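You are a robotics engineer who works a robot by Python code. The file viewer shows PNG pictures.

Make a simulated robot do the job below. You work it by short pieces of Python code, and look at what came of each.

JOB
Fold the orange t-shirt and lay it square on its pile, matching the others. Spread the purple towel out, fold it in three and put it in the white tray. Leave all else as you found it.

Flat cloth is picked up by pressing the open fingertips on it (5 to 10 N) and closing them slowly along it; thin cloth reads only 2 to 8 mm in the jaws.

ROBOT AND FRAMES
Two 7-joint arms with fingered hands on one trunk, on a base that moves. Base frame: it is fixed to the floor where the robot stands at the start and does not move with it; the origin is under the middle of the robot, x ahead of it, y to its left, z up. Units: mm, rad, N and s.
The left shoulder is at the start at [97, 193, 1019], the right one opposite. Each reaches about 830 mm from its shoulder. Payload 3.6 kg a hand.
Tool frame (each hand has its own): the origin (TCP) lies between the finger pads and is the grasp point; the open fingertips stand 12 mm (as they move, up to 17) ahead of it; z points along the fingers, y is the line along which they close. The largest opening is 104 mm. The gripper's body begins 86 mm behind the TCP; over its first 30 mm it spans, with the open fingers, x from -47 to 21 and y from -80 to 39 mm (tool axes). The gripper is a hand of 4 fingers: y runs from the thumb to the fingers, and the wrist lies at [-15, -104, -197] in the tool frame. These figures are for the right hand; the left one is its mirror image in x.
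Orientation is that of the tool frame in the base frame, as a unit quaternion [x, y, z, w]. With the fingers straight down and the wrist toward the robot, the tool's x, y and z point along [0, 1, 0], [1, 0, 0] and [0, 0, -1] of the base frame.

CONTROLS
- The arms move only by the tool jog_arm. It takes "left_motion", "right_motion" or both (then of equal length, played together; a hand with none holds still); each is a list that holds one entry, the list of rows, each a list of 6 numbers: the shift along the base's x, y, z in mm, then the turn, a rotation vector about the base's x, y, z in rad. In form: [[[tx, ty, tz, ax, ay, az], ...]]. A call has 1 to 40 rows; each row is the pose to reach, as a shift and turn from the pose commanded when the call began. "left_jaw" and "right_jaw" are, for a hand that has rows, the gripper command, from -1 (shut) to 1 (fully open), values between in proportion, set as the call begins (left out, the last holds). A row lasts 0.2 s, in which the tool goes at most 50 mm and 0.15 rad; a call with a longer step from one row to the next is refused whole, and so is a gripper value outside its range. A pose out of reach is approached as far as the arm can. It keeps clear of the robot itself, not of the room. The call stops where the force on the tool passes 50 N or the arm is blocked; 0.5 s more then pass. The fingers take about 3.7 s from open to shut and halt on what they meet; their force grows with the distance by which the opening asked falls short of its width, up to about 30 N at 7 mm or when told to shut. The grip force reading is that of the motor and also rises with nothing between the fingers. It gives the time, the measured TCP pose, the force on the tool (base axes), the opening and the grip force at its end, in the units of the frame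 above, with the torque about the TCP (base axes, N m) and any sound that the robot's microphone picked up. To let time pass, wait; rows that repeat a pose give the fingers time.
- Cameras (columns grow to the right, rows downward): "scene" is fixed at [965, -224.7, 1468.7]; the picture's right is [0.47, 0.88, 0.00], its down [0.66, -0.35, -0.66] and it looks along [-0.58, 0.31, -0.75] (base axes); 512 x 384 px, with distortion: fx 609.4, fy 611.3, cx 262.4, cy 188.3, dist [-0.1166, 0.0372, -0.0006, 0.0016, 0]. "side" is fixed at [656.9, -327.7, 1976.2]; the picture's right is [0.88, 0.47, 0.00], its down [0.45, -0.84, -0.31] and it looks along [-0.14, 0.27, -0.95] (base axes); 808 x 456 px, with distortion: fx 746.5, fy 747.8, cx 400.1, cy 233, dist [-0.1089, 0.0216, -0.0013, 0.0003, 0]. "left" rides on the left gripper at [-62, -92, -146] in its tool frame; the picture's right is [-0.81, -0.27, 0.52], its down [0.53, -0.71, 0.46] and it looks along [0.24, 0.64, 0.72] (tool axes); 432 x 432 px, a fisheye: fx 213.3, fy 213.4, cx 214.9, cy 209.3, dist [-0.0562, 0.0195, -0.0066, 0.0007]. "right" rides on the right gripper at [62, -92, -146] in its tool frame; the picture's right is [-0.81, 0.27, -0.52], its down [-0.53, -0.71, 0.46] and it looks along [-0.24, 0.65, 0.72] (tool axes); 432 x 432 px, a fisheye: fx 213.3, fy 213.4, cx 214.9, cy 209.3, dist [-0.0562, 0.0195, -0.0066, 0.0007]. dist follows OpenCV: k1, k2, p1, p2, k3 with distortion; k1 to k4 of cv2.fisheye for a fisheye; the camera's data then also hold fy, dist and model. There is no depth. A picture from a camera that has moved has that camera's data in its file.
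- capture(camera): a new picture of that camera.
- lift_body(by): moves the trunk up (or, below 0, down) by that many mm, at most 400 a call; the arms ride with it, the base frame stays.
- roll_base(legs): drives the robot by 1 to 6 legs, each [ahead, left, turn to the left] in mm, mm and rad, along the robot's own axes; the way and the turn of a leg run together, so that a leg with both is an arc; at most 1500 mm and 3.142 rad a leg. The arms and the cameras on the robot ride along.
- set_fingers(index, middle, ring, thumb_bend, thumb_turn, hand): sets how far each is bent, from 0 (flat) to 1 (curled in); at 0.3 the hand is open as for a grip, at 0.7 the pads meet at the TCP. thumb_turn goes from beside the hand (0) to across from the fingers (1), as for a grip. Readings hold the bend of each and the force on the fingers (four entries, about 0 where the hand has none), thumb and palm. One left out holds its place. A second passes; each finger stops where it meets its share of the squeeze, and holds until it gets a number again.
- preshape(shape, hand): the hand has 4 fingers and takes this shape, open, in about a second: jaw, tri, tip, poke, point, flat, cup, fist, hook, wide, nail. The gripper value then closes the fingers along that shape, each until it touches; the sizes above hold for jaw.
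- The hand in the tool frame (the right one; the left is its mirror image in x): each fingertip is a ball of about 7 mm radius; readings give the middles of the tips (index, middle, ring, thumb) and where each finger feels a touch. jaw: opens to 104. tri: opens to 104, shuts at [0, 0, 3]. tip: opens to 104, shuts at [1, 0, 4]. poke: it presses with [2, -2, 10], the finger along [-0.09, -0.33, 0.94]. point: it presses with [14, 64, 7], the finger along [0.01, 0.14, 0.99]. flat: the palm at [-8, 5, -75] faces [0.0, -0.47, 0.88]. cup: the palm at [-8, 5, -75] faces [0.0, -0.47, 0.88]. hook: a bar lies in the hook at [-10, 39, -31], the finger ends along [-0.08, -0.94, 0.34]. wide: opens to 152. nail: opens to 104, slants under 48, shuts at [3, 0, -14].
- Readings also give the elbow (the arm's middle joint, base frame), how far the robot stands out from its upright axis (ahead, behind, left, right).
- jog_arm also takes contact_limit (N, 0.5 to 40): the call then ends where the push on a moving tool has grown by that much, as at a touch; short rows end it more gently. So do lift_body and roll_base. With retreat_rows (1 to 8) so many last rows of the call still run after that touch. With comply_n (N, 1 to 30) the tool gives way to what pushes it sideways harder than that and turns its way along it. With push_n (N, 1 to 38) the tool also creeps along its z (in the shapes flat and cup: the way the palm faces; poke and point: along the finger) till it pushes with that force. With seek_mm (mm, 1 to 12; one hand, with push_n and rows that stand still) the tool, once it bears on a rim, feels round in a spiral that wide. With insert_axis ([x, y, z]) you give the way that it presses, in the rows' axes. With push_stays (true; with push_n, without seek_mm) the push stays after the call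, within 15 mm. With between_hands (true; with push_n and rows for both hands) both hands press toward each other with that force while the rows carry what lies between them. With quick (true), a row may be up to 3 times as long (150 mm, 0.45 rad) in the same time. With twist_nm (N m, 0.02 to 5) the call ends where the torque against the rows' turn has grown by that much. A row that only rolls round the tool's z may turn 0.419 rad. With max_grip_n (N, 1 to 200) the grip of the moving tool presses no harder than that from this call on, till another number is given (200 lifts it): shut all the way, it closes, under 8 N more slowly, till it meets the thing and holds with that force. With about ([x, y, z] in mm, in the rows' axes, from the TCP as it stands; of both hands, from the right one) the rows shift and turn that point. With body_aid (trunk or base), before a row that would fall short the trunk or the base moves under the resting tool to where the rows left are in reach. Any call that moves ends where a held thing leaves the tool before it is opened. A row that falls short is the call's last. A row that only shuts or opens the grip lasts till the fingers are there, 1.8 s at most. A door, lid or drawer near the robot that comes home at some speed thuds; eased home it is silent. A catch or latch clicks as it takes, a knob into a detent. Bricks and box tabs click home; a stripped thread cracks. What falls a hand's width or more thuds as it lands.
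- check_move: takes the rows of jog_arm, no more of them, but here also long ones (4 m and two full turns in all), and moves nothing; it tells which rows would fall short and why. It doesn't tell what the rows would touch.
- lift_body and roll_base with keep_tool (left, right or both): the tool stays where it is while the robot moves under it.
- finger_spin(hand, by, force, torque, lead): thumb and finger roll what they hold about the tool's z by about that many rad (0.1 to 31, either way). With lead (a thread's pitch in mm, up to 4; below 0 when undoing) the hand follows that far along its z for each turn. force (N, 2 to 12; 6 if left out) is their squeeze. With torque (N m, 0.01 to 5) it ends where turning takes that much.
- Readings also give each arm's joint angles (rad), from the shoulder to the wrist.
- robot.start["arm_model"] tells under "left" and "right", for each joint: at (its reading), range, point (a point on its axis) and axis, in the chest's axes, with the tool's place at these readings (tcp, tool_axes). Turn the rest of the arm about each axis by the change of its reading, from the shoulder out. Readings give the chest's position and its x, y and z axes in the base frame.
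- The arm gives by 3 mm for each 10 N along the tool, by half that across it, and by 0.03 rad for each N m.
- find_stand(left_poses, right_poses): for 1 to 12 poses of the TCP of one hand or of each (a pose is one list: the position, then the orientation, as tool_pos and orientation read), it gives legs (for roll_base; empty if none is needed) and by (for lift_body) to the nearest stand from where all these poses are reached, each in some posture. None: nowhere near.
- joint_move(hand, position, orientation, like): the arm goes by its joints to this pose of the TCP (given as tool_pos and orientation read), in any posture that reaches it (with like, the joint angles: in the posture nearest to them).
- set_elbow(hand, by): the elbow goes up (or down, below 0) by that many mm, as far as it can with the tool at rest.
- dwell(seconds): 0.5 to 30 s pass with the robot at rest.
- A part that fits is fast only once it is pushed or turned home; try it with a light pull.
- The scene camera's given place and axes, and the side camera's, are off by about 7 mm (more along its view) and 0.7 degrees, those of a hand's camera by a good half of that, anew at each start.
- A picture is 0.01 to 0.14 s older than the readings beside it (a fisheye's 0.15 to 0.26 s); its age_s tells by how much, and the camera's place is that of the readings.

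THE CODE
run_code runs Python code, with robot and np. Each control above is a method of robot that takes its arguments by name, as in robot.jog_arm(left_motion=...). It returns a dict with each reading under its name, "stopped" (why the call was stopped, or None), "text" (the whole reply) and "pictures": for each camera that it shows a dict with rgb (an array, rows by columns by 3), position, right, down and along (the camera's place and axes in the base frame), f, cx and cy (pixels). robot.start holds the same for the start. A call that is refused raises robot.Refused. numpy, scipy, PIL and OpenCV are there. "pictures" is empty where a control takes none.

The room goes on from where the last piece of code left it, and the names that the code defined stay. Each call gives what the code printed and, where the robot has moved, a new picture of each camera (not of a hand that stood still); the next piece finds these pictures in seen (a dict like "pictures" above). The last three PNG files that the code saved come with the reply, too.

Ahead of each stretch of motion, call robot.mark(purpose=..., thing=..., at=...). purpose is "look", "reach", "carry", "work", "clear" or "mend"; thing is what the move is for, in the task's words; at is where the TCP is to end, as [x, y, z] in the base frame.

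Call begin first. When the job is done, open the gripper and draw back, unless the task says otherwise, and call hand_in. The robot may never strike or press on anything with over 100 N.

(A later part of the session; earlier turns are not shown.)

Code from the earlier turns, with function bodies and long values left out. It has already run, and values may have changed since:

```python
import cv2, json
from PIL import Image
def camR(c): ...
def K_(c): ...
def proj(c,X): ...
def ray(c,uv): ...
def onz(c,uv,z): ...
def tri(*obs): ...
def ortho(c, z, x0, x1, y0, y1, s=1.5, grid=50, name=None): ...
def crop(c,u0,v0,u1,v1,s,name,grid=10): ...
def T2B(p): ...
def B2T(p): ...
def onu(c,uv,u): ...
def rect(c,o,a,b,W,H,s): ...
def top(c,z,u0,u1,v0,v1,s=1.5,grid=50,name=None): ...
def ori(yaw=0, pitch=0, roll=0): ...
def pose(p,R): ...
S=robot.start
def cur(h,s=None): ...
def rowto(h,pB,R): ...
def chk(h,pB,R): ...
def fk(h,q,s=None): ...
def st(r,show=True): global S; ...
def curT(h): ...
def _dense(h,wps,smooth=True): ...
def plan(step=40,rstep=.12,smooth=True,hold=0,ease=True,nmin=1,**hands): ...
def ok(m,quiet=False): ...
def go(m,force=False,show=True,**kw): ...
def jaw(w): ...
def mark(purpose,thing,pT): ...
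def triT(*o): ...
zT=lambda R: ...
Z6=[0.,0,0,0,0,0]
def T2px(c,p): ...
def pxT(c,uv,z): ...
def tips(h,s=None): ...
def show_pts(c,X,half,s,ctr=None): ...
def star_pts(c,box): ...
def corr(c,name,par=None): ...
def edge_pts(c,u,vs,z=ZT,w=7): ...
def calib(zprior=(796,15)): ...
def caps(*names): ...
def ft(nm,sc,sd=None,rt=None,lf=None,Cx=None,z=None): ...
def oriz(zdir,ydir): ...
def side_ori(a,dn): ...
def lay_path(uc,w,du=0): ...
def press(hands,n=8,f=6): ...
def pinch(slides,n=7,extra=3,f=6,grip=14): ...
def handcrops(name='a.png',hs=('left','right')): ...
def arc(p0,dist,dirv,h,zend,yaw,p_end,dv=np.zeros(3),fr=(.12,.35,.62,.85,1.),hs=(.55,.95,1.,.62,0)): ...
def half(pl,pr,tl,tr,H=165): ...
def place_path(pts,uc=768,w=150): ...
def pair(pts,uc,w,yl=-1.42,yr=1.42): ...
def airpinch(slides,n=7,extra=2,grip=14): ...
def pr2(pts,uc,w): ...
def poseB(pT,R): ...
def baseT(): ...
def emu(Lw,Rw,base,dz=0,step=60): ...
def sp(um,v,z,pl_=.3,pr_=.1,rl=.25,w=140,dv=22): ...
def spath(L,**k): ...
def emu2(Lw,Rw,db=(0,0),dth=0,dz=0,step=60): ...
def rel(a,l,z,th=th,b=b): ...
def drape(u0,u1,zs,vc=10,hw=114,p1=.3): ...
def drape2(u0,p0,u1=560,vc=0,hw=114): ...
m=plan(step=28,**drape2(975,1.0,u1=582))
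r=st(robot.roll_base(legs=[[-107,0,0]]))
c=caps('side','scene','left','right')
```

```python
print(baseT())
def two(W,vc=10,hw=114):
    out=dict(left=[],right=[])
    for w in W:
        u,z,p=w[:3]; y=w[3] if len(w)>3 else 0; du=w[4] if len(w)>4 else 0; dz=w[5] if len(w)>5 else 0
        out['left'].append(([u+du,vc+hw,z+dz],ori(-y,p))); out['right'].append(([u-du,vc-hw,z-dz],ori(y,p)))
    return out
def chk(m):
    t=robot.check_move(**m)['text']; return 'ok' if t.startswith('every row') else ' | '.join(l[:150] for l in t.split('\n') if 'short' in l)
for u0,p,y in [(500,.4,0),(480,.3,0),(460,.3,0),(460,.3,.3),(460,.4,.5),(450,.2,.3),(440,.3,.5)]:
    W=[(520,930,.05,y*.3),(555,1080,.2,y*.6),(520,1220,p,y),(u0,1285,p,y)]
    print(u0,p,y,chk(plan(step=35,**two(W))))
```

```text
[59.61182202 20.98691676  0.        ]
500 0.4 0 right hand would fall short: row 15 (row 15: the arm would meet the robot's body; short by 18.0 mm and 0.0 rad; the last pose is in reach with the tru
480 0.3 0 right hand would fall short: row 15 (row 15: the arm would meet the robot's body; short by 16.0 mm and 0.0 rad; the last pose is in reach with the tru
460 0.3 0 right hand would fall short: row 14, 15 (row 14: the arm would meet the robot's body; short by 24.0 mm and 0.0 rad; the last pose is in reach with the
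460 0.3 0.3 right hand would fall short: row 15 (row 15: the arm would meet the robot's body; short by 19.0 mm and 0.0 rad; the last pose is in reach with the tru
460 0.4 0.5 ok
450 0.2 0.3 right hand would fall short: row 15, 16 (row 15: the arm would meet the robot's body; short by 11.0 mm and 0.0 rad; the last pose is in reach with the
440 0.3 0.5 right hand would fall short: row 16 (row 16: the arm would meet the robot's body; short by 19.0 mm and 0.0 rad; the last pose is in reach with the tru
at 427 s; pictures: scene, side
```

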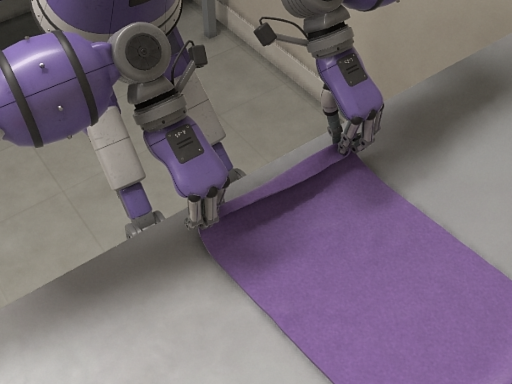

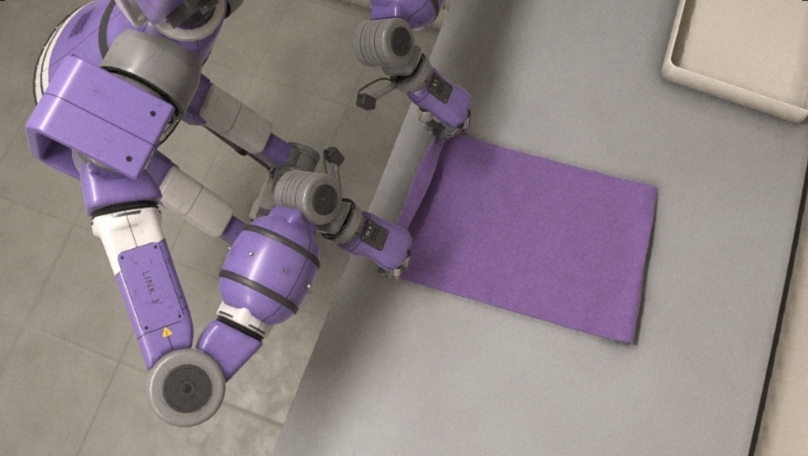

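```python
W=[(520,930,.05,.15,3,0),(555,1080,.2,.3,0,-3),(520,1220,.4,.5,0,-5),(465,1287,.4,.5,0,-5)]
Wd=W+[(495,1266,.42,.45,0,-5),(545,1235,.45,.35,0,-5),(625,1165,.45,.2,0,-4),(745,1020,.4,0,-3,-2),(825,900,.35,0,-6,0),(840,862,.35,0,-6,0)]
print(chk(plan(step=35,**two(Wd))))
m=plan(step=30,**two(W))
mark('mend','purple towel',[465,10,1287])
r=go(m)
print(r['left_fingertips'],r['right_fingertips'])
c=caps('side','scene','left','right')
Image.fromarray(np.hstack([cv2.resize(c[h]['rgb'],None,fx=2,fy=2,interpolation=cv2.INTER_CUBIC) for h in ('left','right')])).save('hands.png')
```

```text
ok
left T [ 463.8  124.1 1282.5] F [ 0.2 -1.5 -0.9] w 0.0 g 14.3 ff [0.0, 0.0, 0.0, 0.0, 0.0, 0.1]
right T [ 464.3 -103.9 1291.8] F [-0.5  1.7 -0.4] w 0.0 g 14.4 ff [0.0, 0.0, 0.1, 0.1, 0.1, 0.1]
t 431.0 base [55.8, 29.0, 0.129] chest [112.8, 34.9, 1147.7] [-371.0, 165.0]
[[-1.8, 3.7, 4.7], [11.5, 4.5, 4.2], [26.5, 0.5, -0.5], [2.3, -11.3, 3.2]] [[1.6, 4.7, 4.8], [-12.3, 2.7, 5.6], [-27.2, 0.1, -0.2], [0.5, -10.2, 3.2]]
at 431 s; pictures: scene, right, left, side, hands.png
```

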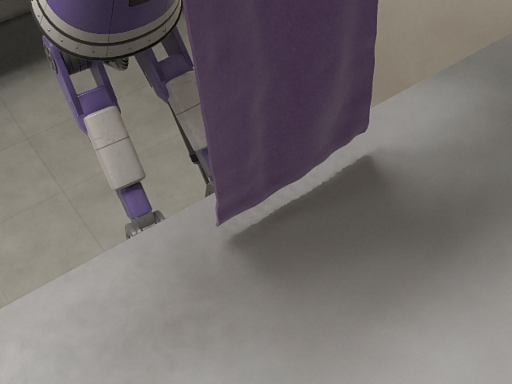

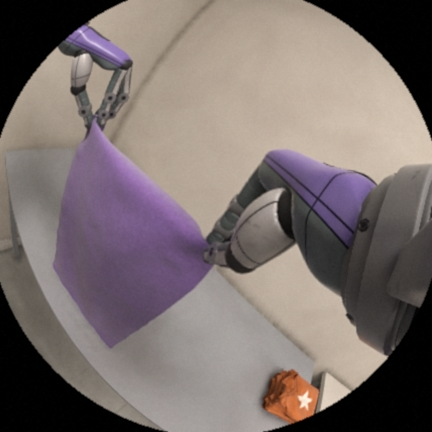

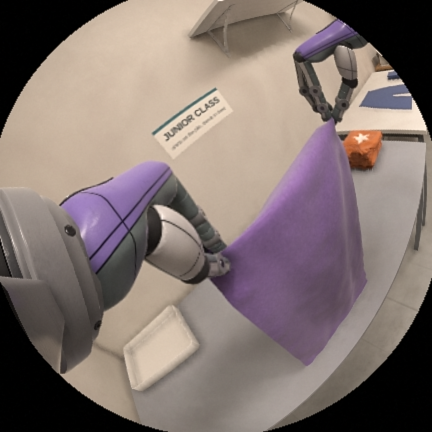

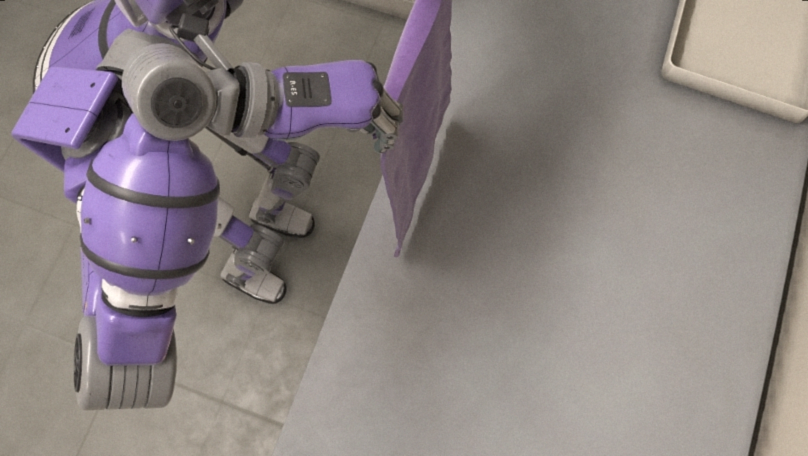

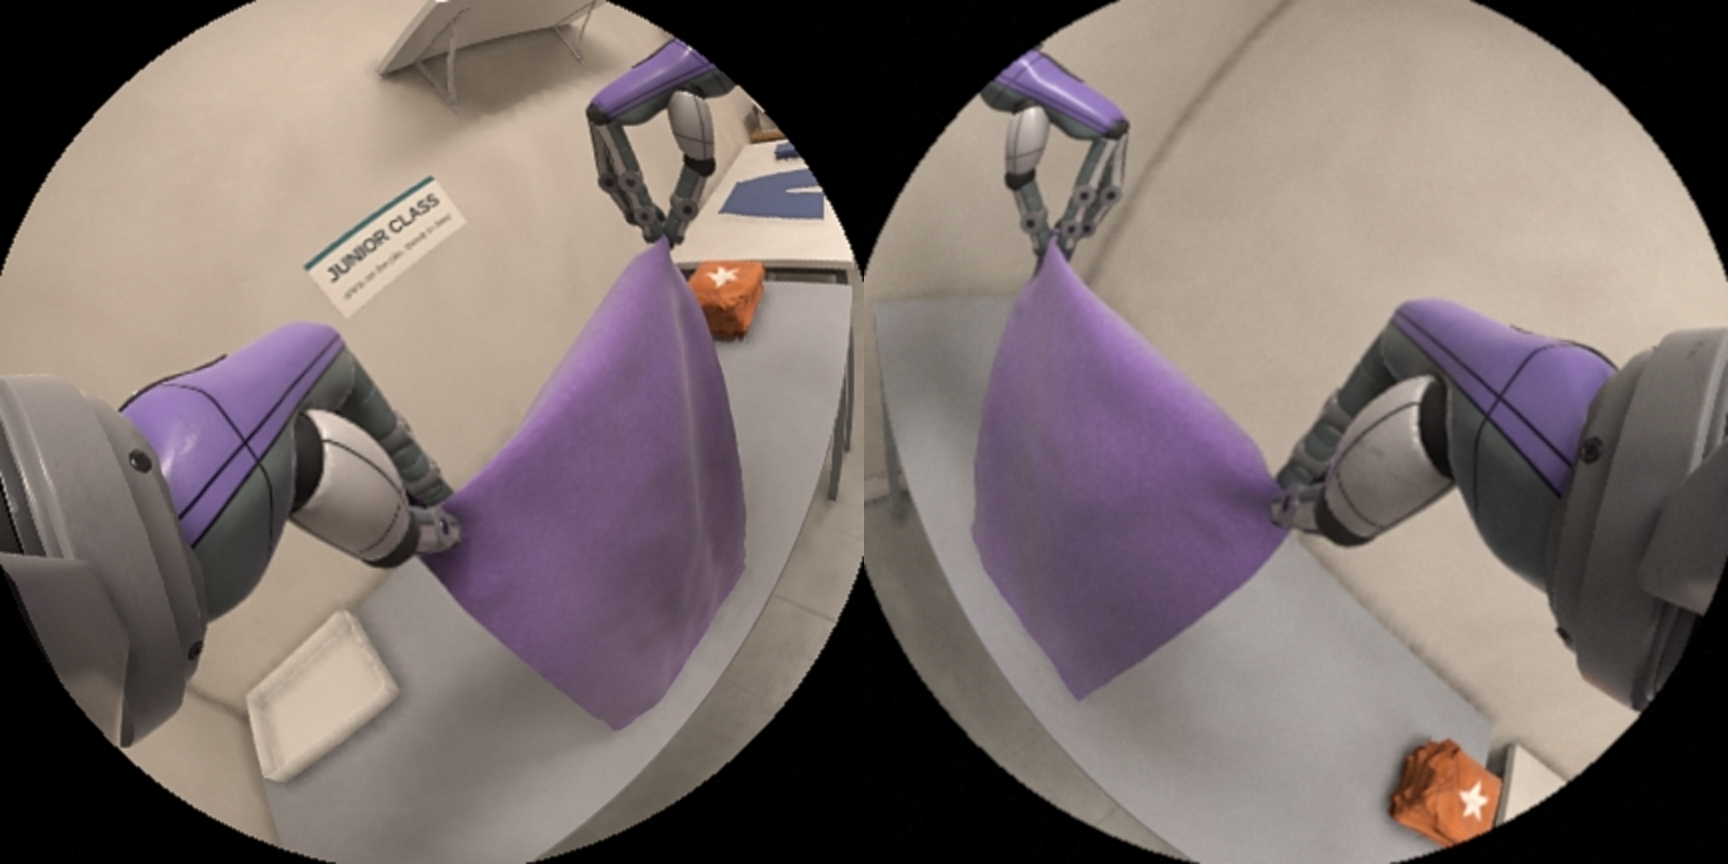

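```python
def lowcorner(cam):
    im=cam['rgb'].astype(int); m=(im[...,2]-im[...,1]>14)&(im[...,0]-im[...,1]>6)
    m[:150]=0; m[:,:214]=0; m[:,260:]=0; m[245:]=0
    ys,xs=np.nonzero(m); i=ys.argmax(); return xs[ys>=ys.max()-1].mean(),ys.max()
for k in range(3):
    c=caps('side','scene','left','right'); print(lowcorner(c['scene']))
print(triT((c['right'],(109,350)),(c['scene'],(217,226)),(c['side'],(396,257))))
print(triT((c['left'],(309,366)),(c['scene'],(367,131)),(c['right'],(55,265))))
Image.fromarray(c['scene']['rgb']).save('a.png')
```

```text
(np.float64(216.8), np.int64(223))
(np.float64(214.33333333333334), np.int64(208))
(np.float64(215.2), np.int64(207))
(array([ 478.5, -103.5,  818.4]), [3.8, 2.1, 4.1])
(array([472.5, 169.1, 836.4]), [7.5, 6.1, 5.1])
at 435 s; pictures: a.png
```

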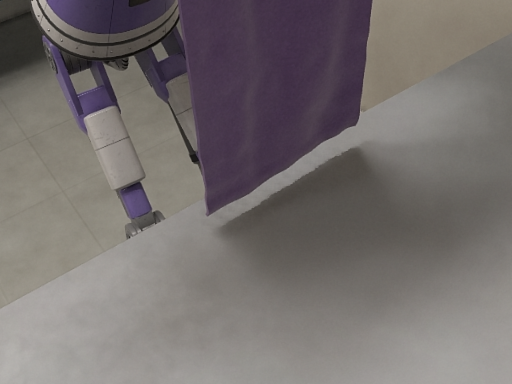

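```python
W=[(492,1266,.42,.47,0,-5),(524,1243,.44,.42,0,-5),(560,1200,.45,.33,0,-4),(650,1108,.45,.15,-1,-3),(745,1010,.4,0,-3,-2),(822,918,.35,0,-5,0),(840,865,.35,0,-6,0)]
m=plan(step=24,**two(W))
mark('work','purple towel',[840,10,865])
r=go(m)
print(r['left_fingertips'],r['right_fingertips'])
c=caps('side','scene','left','right')
top(c['side'],803,400,1110,-300,400,1.3,50,'top.png')
Image.fromarray(np.hstack([cv2.resize(c[h]['rgb'],None,fx=2,fy=2,interpolation=cv2.INTER_CUBIC) for h in ('left','right')])).save('hands.png')
```

```text
left T [834.4 124.2 864.6] F [ 0.  -0.4 -0.4] w 0.0 g 14.0 ff [0.0, 0.0, 0.0, 0.1, 0.0, 0.0]
right T [ 846.5 -104.5  865.9] F [-0.5  0.9 -0.1] w 0.0 g 14.2 ff [0.1, 0.1, 0.0, 0.0, 0.1, 0.0]
t 441.1 base [55.8, 29.0, 0.129] chest [112.6, 34.9, 1148.4] [-371.0, 165.0]
[[-1.8, 3.7, 4.7], [11.5, 4.5, 4.2], [26.5, 0.5, -0.5], [2.9, -12.6, 3.1]] [[1.6, 4.7, 4.8], [-12.3, 2.7, 5.6], [-27.2, 0.1, -0.2], [-1.0, -9.8, 2.8]]
at 441 s; pictures: scene, right, left, side, top.png, hands.png
```

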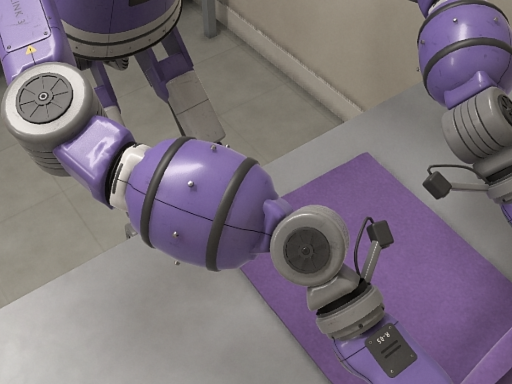

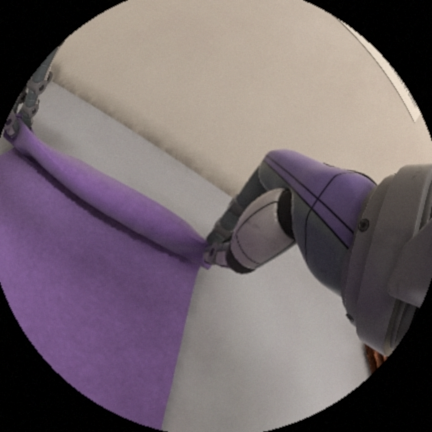

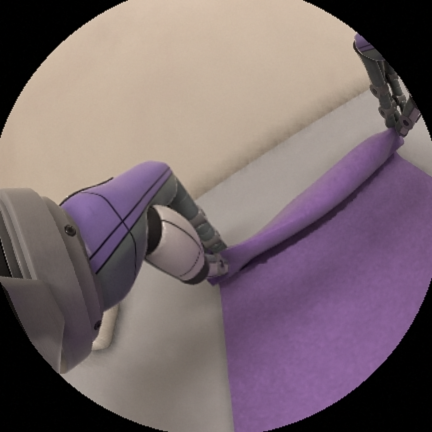

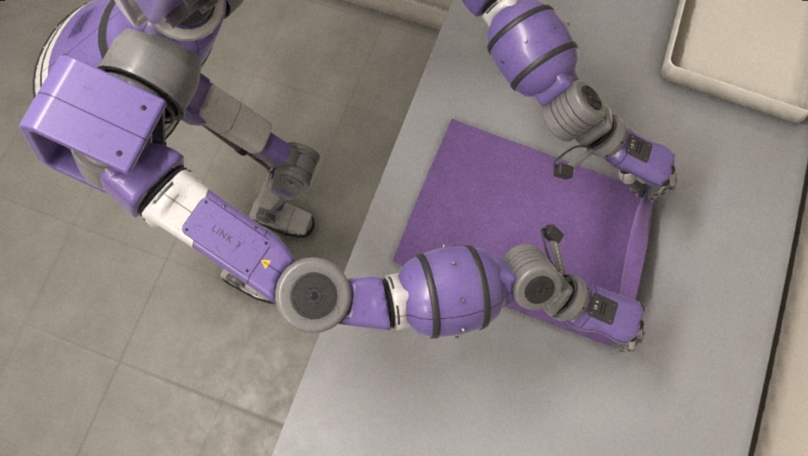

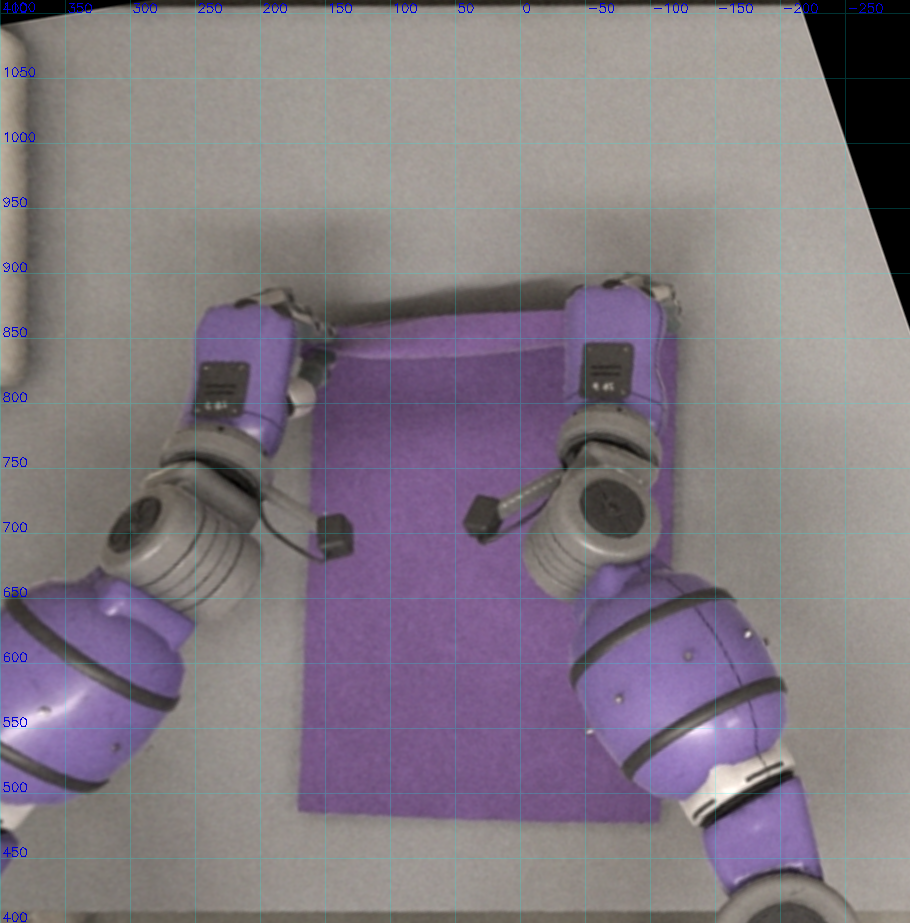

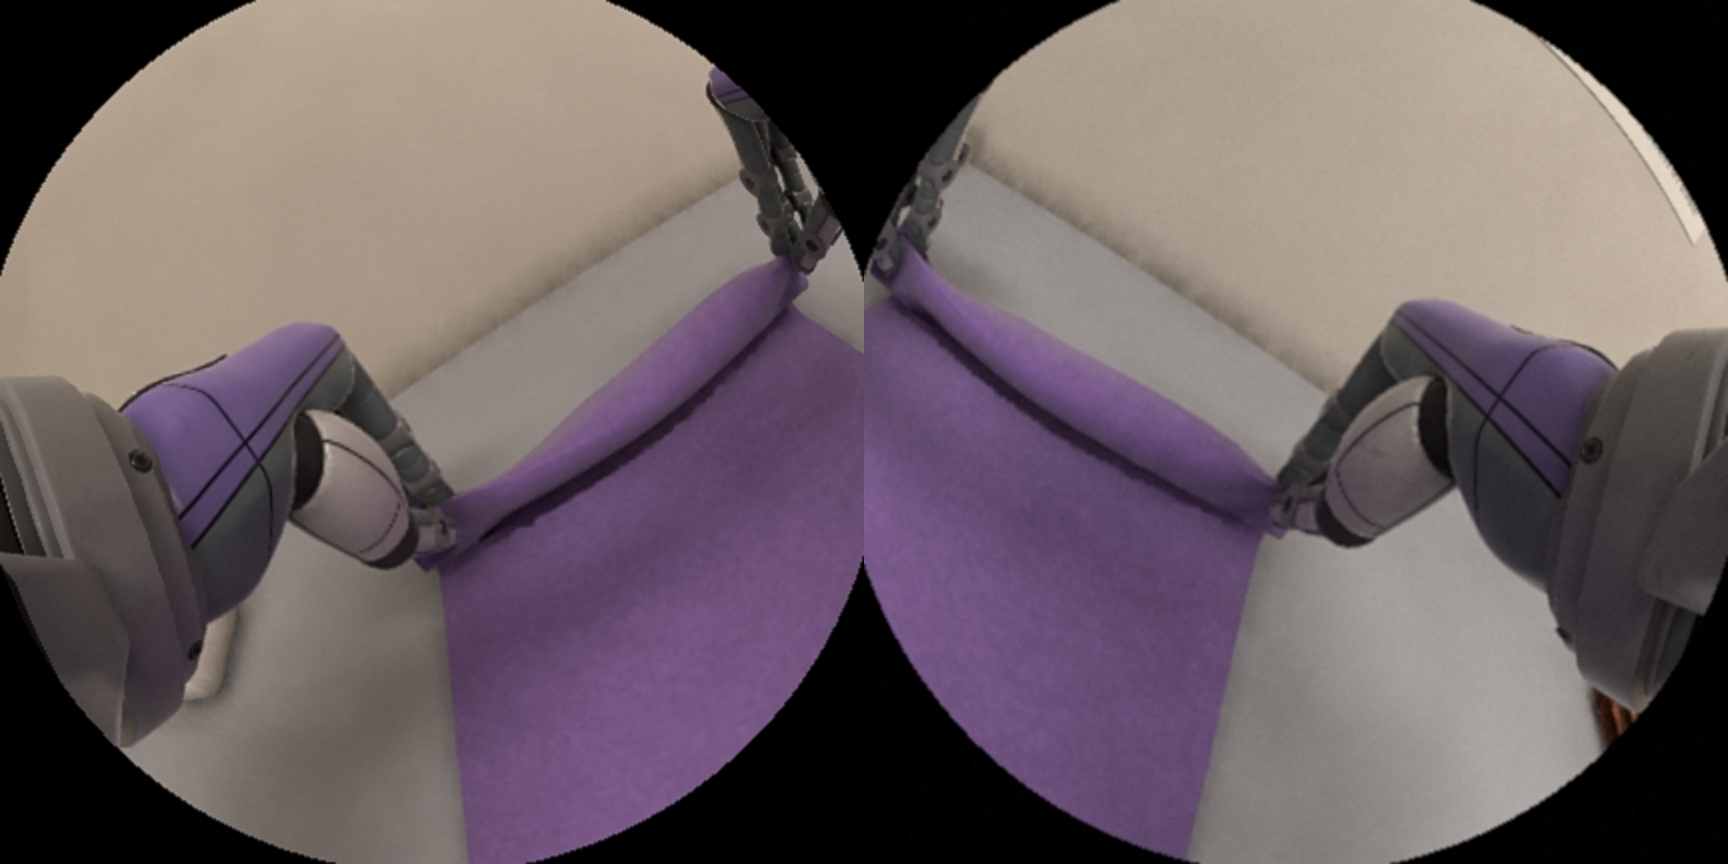

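```python
mark('work','purple towel',[940,10,826])
r=st(robot.roll_base(legs=[[88,0,0]]))
c=caps('side','scene','left','right')
top(c['side'],803,400,1110,-300,400,1.3,50,'top.png')
Image.fromarray(np.hstack([cv2.resize(c[h]['rgb'],None,fx=2,fy=2,interpolation=cv2.INTER_CUBIC) for h in ('left','right')])).save('hands.png')
```

```text
left T [923.2 122.8 864.2] F [-0.1 -0.2 -0.6] w 0.0 g 14.3 ff [0.1, 0.1, 0.1, 0.0, 0.0, 0.1]
right T [ 935.3 -105.6  865.4] F [-0.6  0.4 -0.4] w 0.0 g 14.2 ff [0.0, 0.1, 0.1, 0.1, 0.1, 0.1]
t 442.6 base [142.6, 41.5, 0.125] chest [200.8, 46.3, 1148.3] [-372.0, 165.0]
at 443 s; pictures: scene, right, left, side, top.png, hands.png
```

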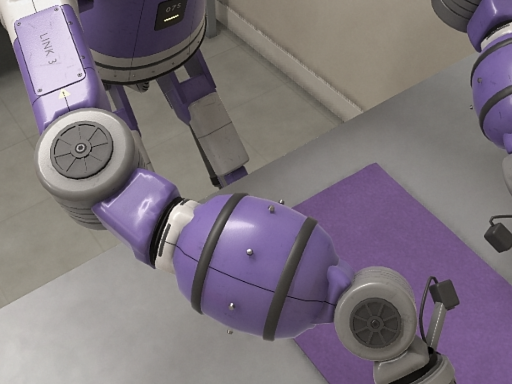

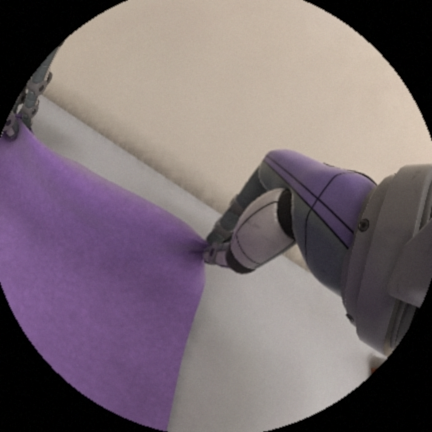

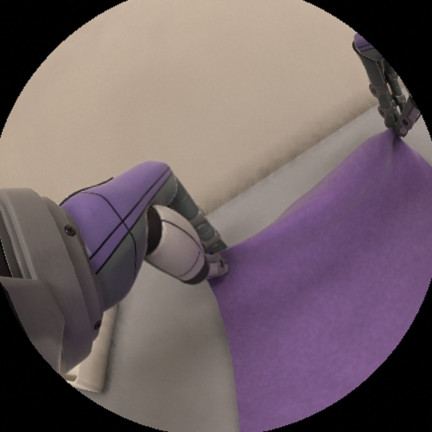

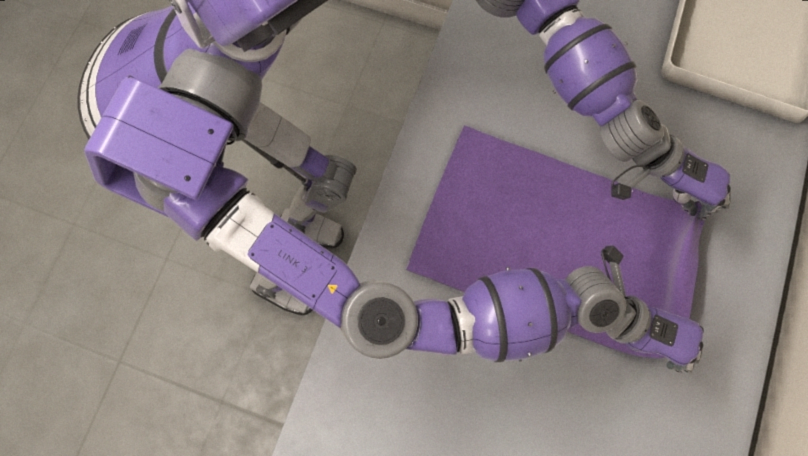

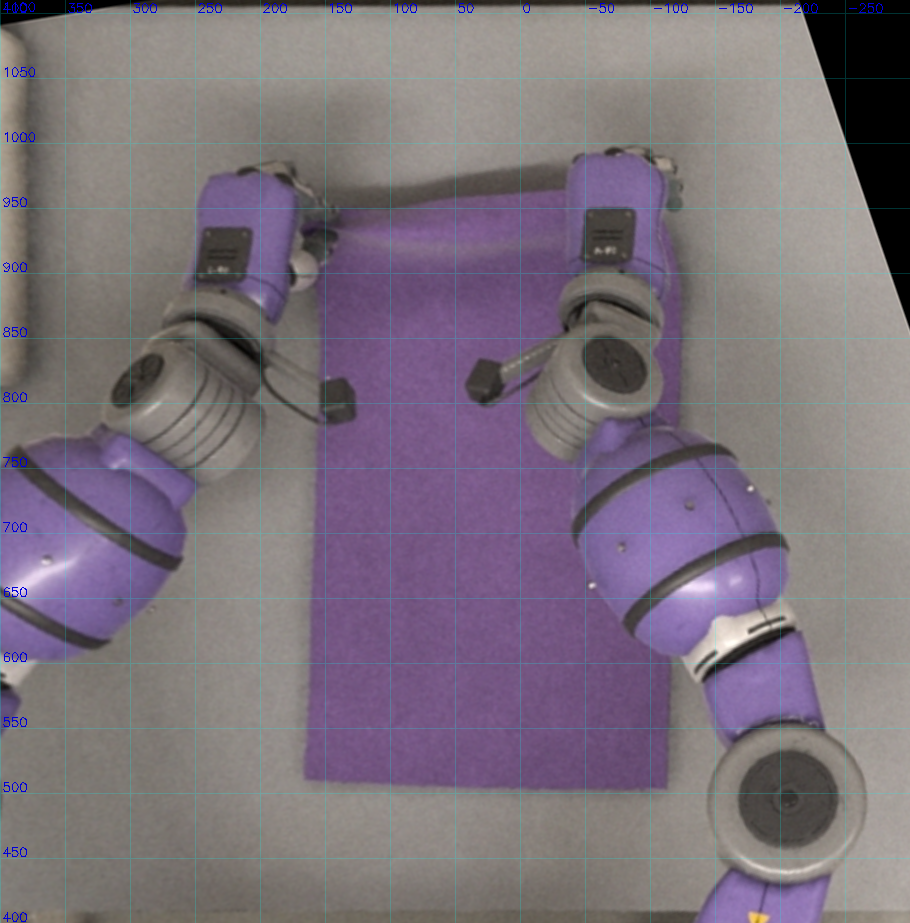

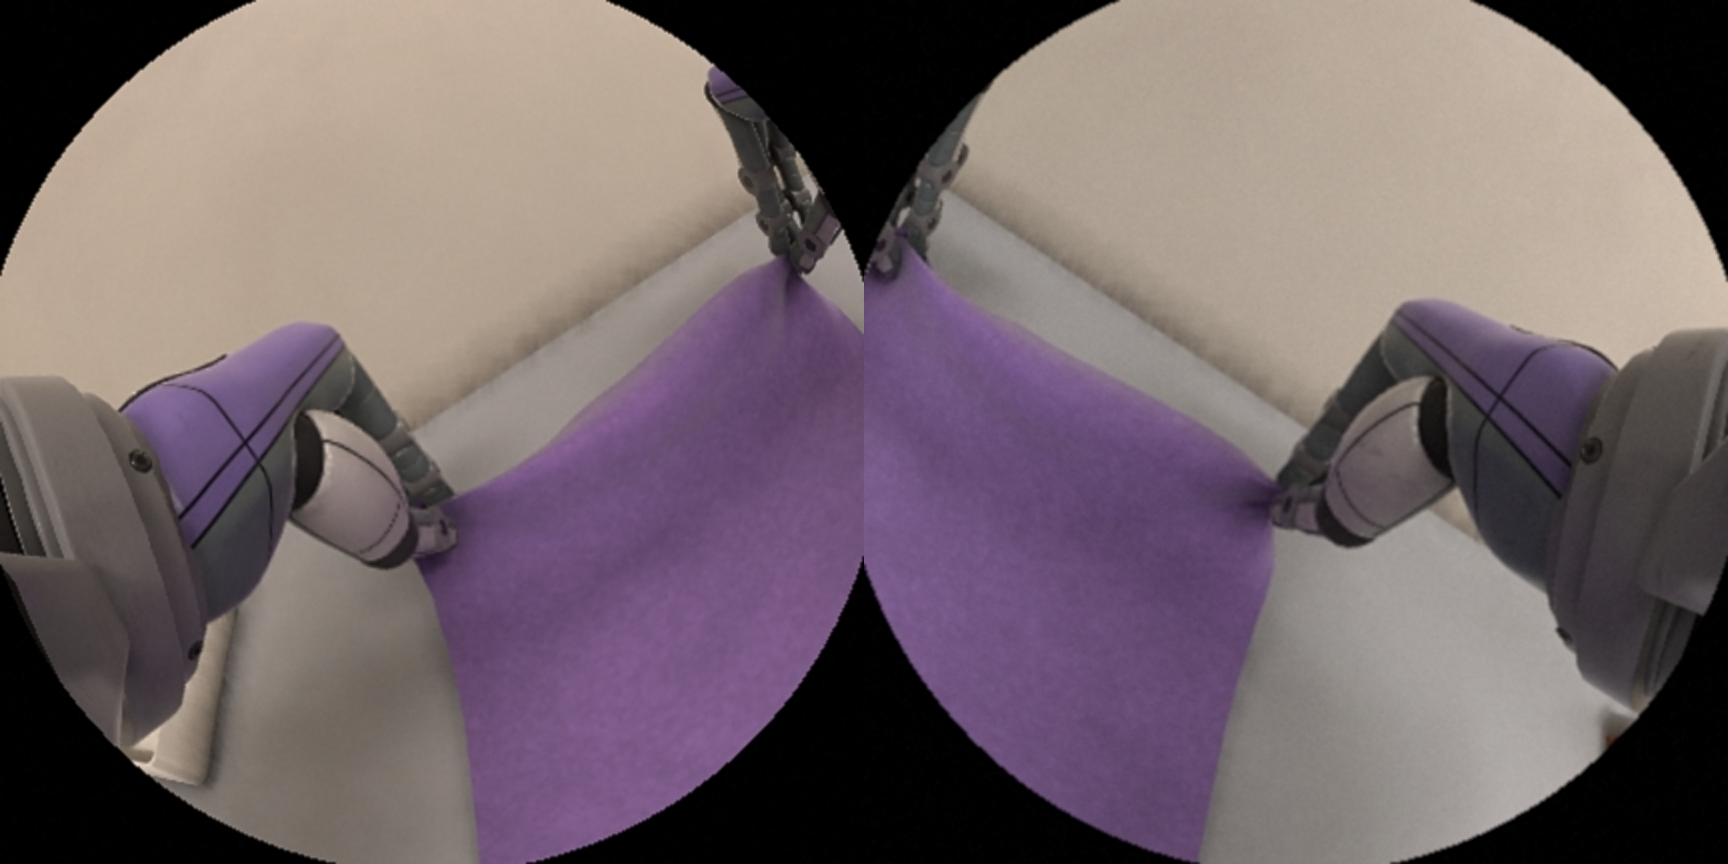

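```python
for u,p in [(955,.4),(950,.4),(955,.5),(945,.4)]:
    m=plan(step=15,left=[([u-4,121,829],ori(0,p))],right=[([u+2,-107,829],ori(0,p))]); t=chk(m); print(u,p,t)
    if t=='ok': break
if t=='ok':
    mark('work','purple towel',[u,7,829])
    r=go(m)
    mark('clear','purple towel',[u+15,7,870])
    r=st(robot.jog_arm(left_motion=[[Z6]],right_motion=[[Z6]],left_jaw=jaw(36),right_jaw=jaw(36)))
    c=caps('side','scene','left','right')
    top(c['side'],803,400,1110,-300,400,1.3,50,'top.png')
    handcrops('hands.png')
```

```text
955 0.4 ok
left T [949.6 121.  829.5] F [-0.2  0.  -0.2] w 0.0 g 14.5 ff [0.0, 0.1, 0.0, 0.0, 0.1, 0.0]
right T [ 956.1 -107.2  829.3] F [-0.6  0.5  0. ] w 0.0 g 13.9 ff [0.0, 0.0, 0.0, 0.0, 0.1, 0.0]
t 444.1 base [142.9, 41.5, 0.125] chest [200.4, 46.2, 1148.4] [-372.0, 165.0]
left T [949.7 121.2 829.9] F [ 0.   0.  -0.1] w 37.6 g 13.8 ff [0.1, 0.0, 0.0, 0.1, 0.0, 0.0]
right T [ 956.1 -107.3  829.4] F [-0.5  0.6 -0.1] w 38.0 g 0.1 ff [0.1, 0.1, 0.1, 0.0, 0.0, 0.0]
t 445.4 base [142.9, 41.6, 0.125] chest [200.5, 46.2, 1148.4] [-372.0, 165.0]
at 446 s; pictures: scene, right, left, side, top.png, hands.png
```

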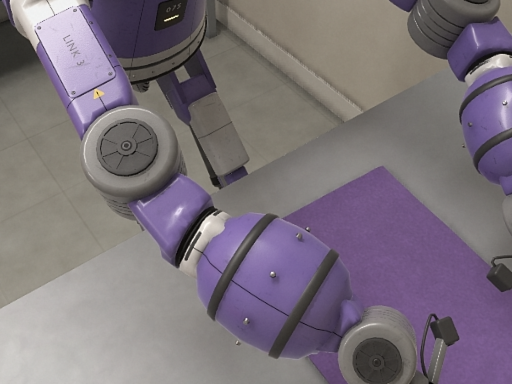

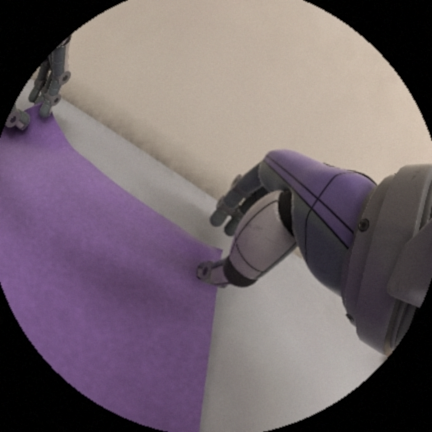

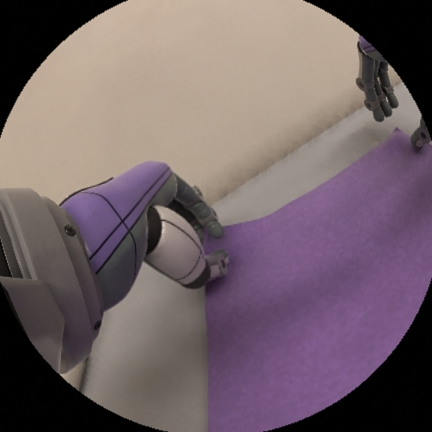

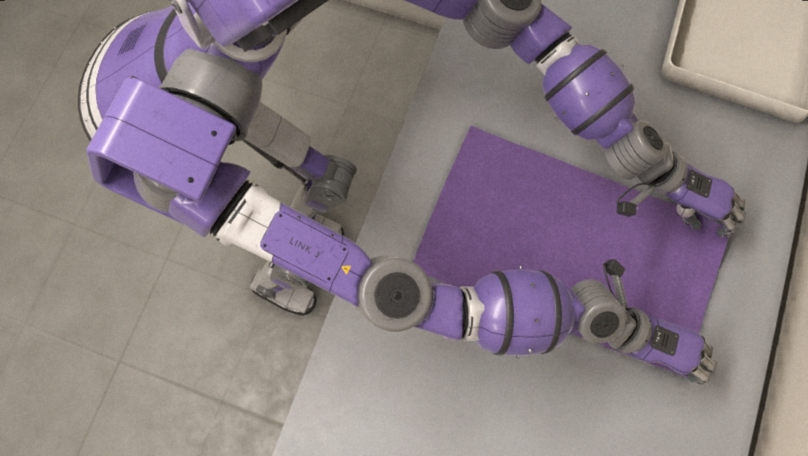

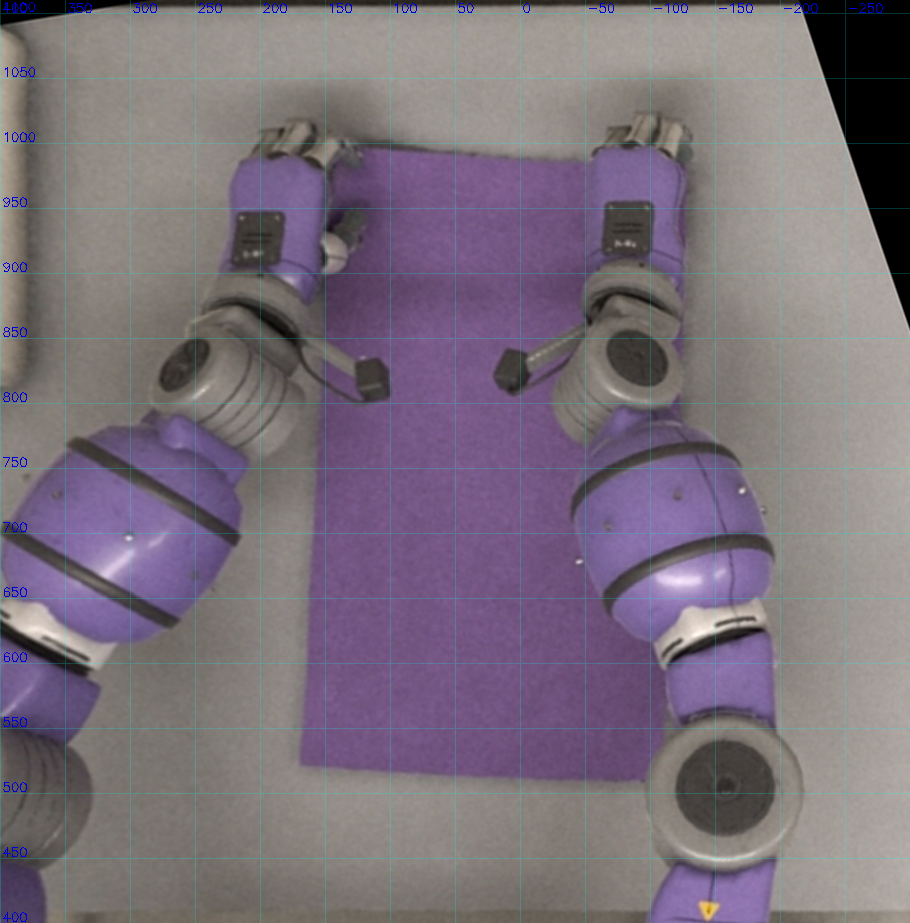

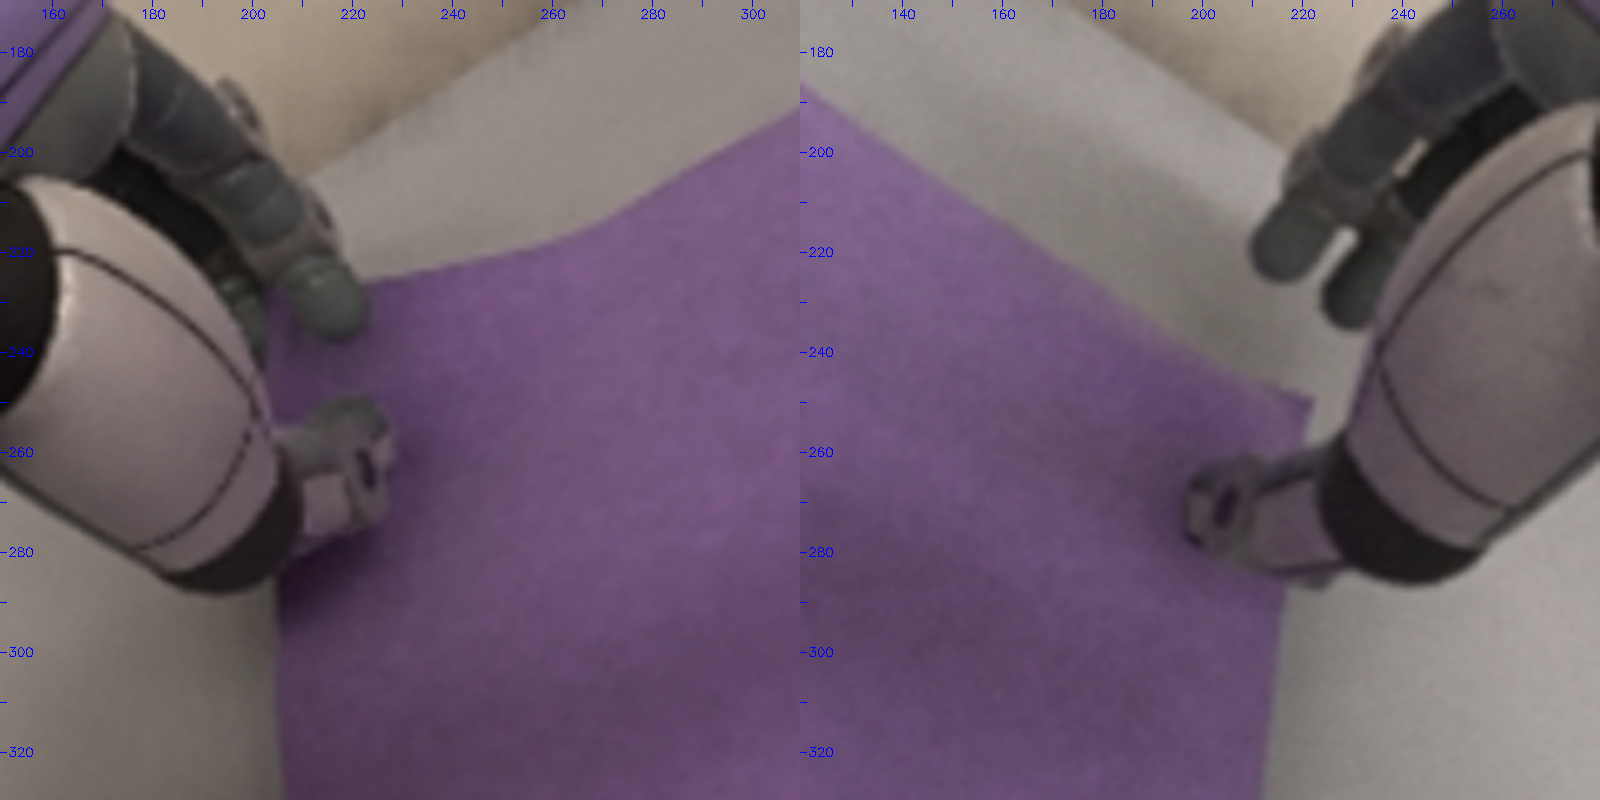

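```python
print(S['left_bend'],S['left_fingertips'])
mark('clear','purple towel',curT('left')[0])
r=st(robot.set_fingers(index=0.3,hand='left'))
print(r['left_bend'],r['left_fingertips'])
c=handcrops('hands.png')
```

```text
[0.54, 0.53, 0.56, 0.61, 1.0] [[-5.5, 29.0, 2.9], [11.7, 28.9, 4.0], [26.9, 25.5, -0.3], [-1.4, -16.0, 2.3]]
left T [949.7 121.2 829.9] F [-0.2 -0.1 -0.2] w 54.2 g 0.1 ff [0.0, 0.0, 0.0, 0.0, 0.0, 0.0]
right T [ 956.1 -107.2  829.4] F [-0.4  0.5 -0.1] w 38.0 g 0.0 ff [0.1, 0.0, 0.0, 0.0, 0.0, 0.0]
t 447.1 base [142.9, 41.6, 0.125] chest [200.5, 46.2, 1148.4] [-372.0, 165.0]
[0.42, 0.56, 0.56, 0.56, 1.0] [[-5.8, 43.1, 5.1], [10.7, 25.1, 4.9], [26.9, 25.5, -0.3], [-0.5, -25.1, 3.1]]
at 447 s; pictures: scene, left, side, hands.png
```

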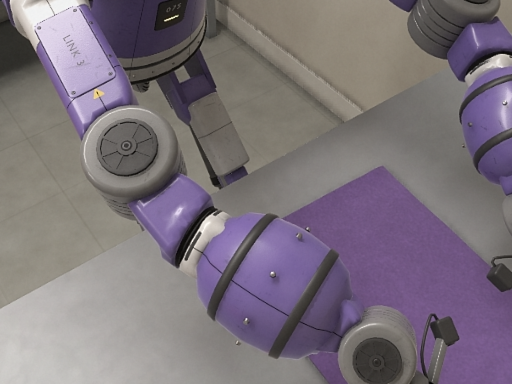

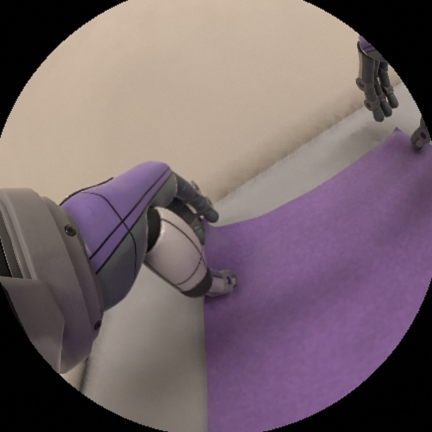

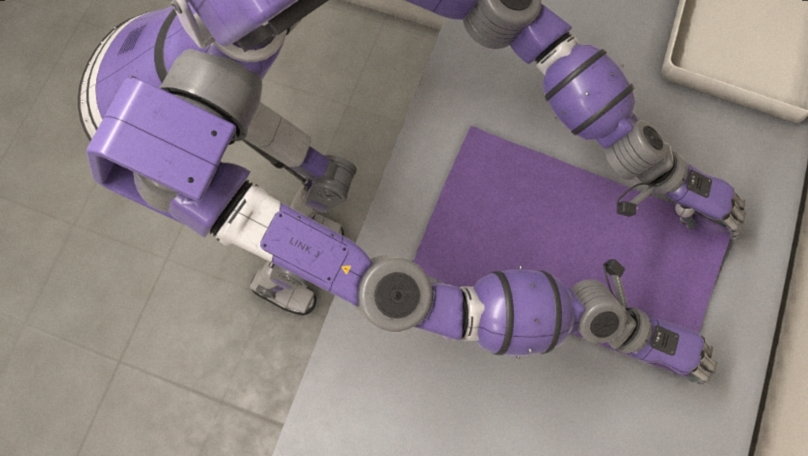

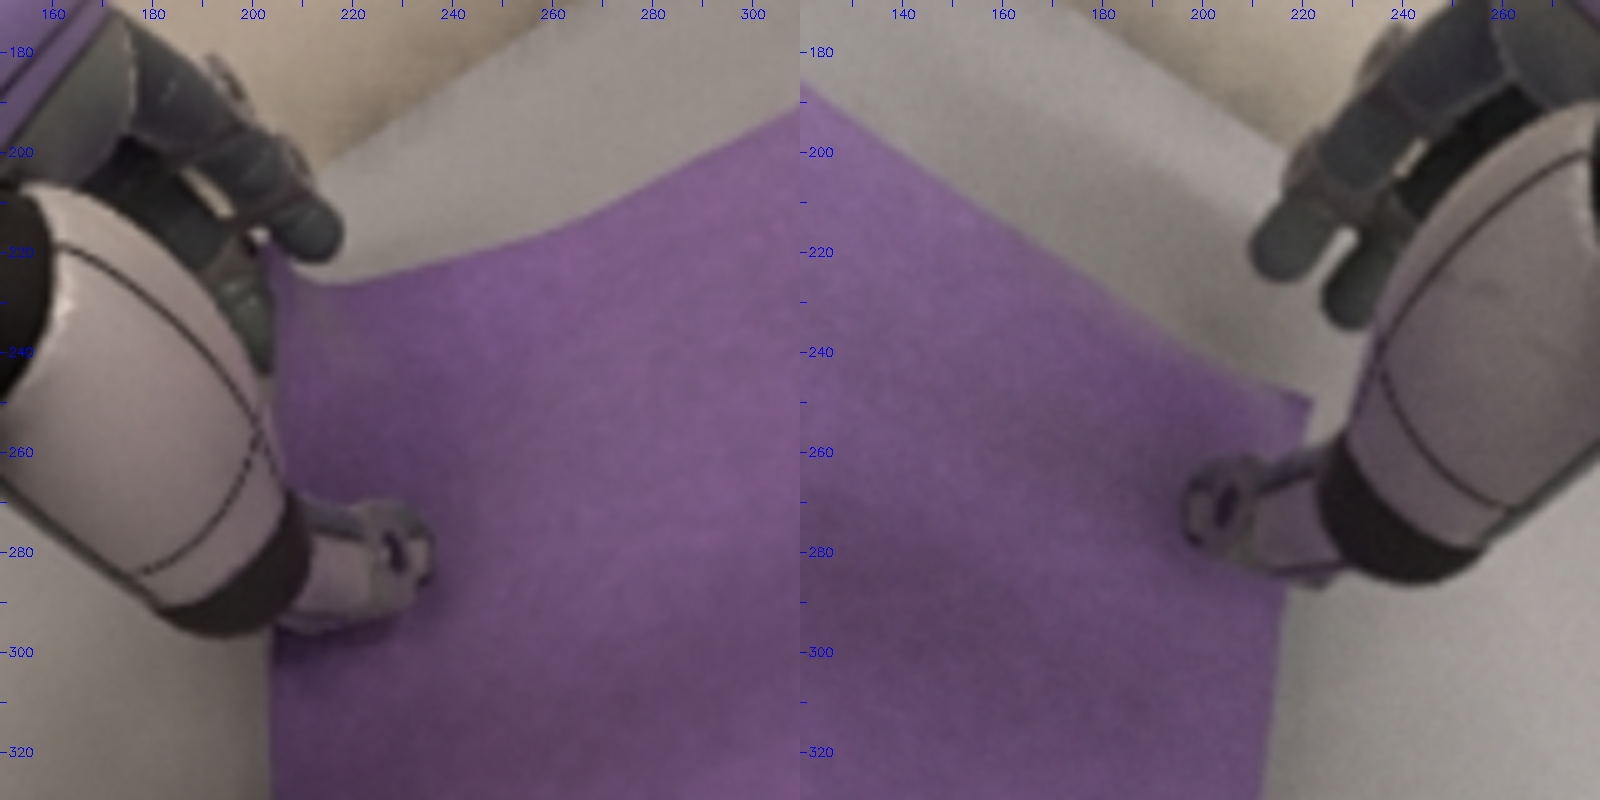

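```python
m=plan(step=22,left=[([955,123,885],ori(0,.42))],right=[([958,-107,885],ori(0,.42))])
mark('clear','purple towel',[956,7,885])
r=go(m)
c=caps('side','scene','left','right')
top(c['side'],803,400,1110,-300,400,1.3,50,'top.png')
Image.fromarray(np.hstack([cv2.resize(c[h]['rgb'],None,fx=2,fy=2,interpolation=cv2.INTER_CUBIC) for h in ('left','right')])).save('hands.png')
```

```text
STOPPED: stopped in row 4 (left hand): the held thing left the tool; the commanded pose is now the measured one
left T [955.  122.2 874.9] F [ 0.1 -0.1 -0.2] w 64.6 g 0.1 ff [0.0, 0.1, 0.1, 0.0, 0.0, 0.0]
right T [ 958.1 -107.1  875.9] F [-0.6  0.4 -0.6] w 38.0 g 0.1 ff [0.0, 0.1, 0.0, 0.1, 0.0, 0.0]
t 448.4 base [142.9, 41.5, 0.125] chest [200.6, 46.1, 1148.4] [-372.0, 165.0]
at 448 s; pictures: scene, right, left, side, top.png, hands.png
```

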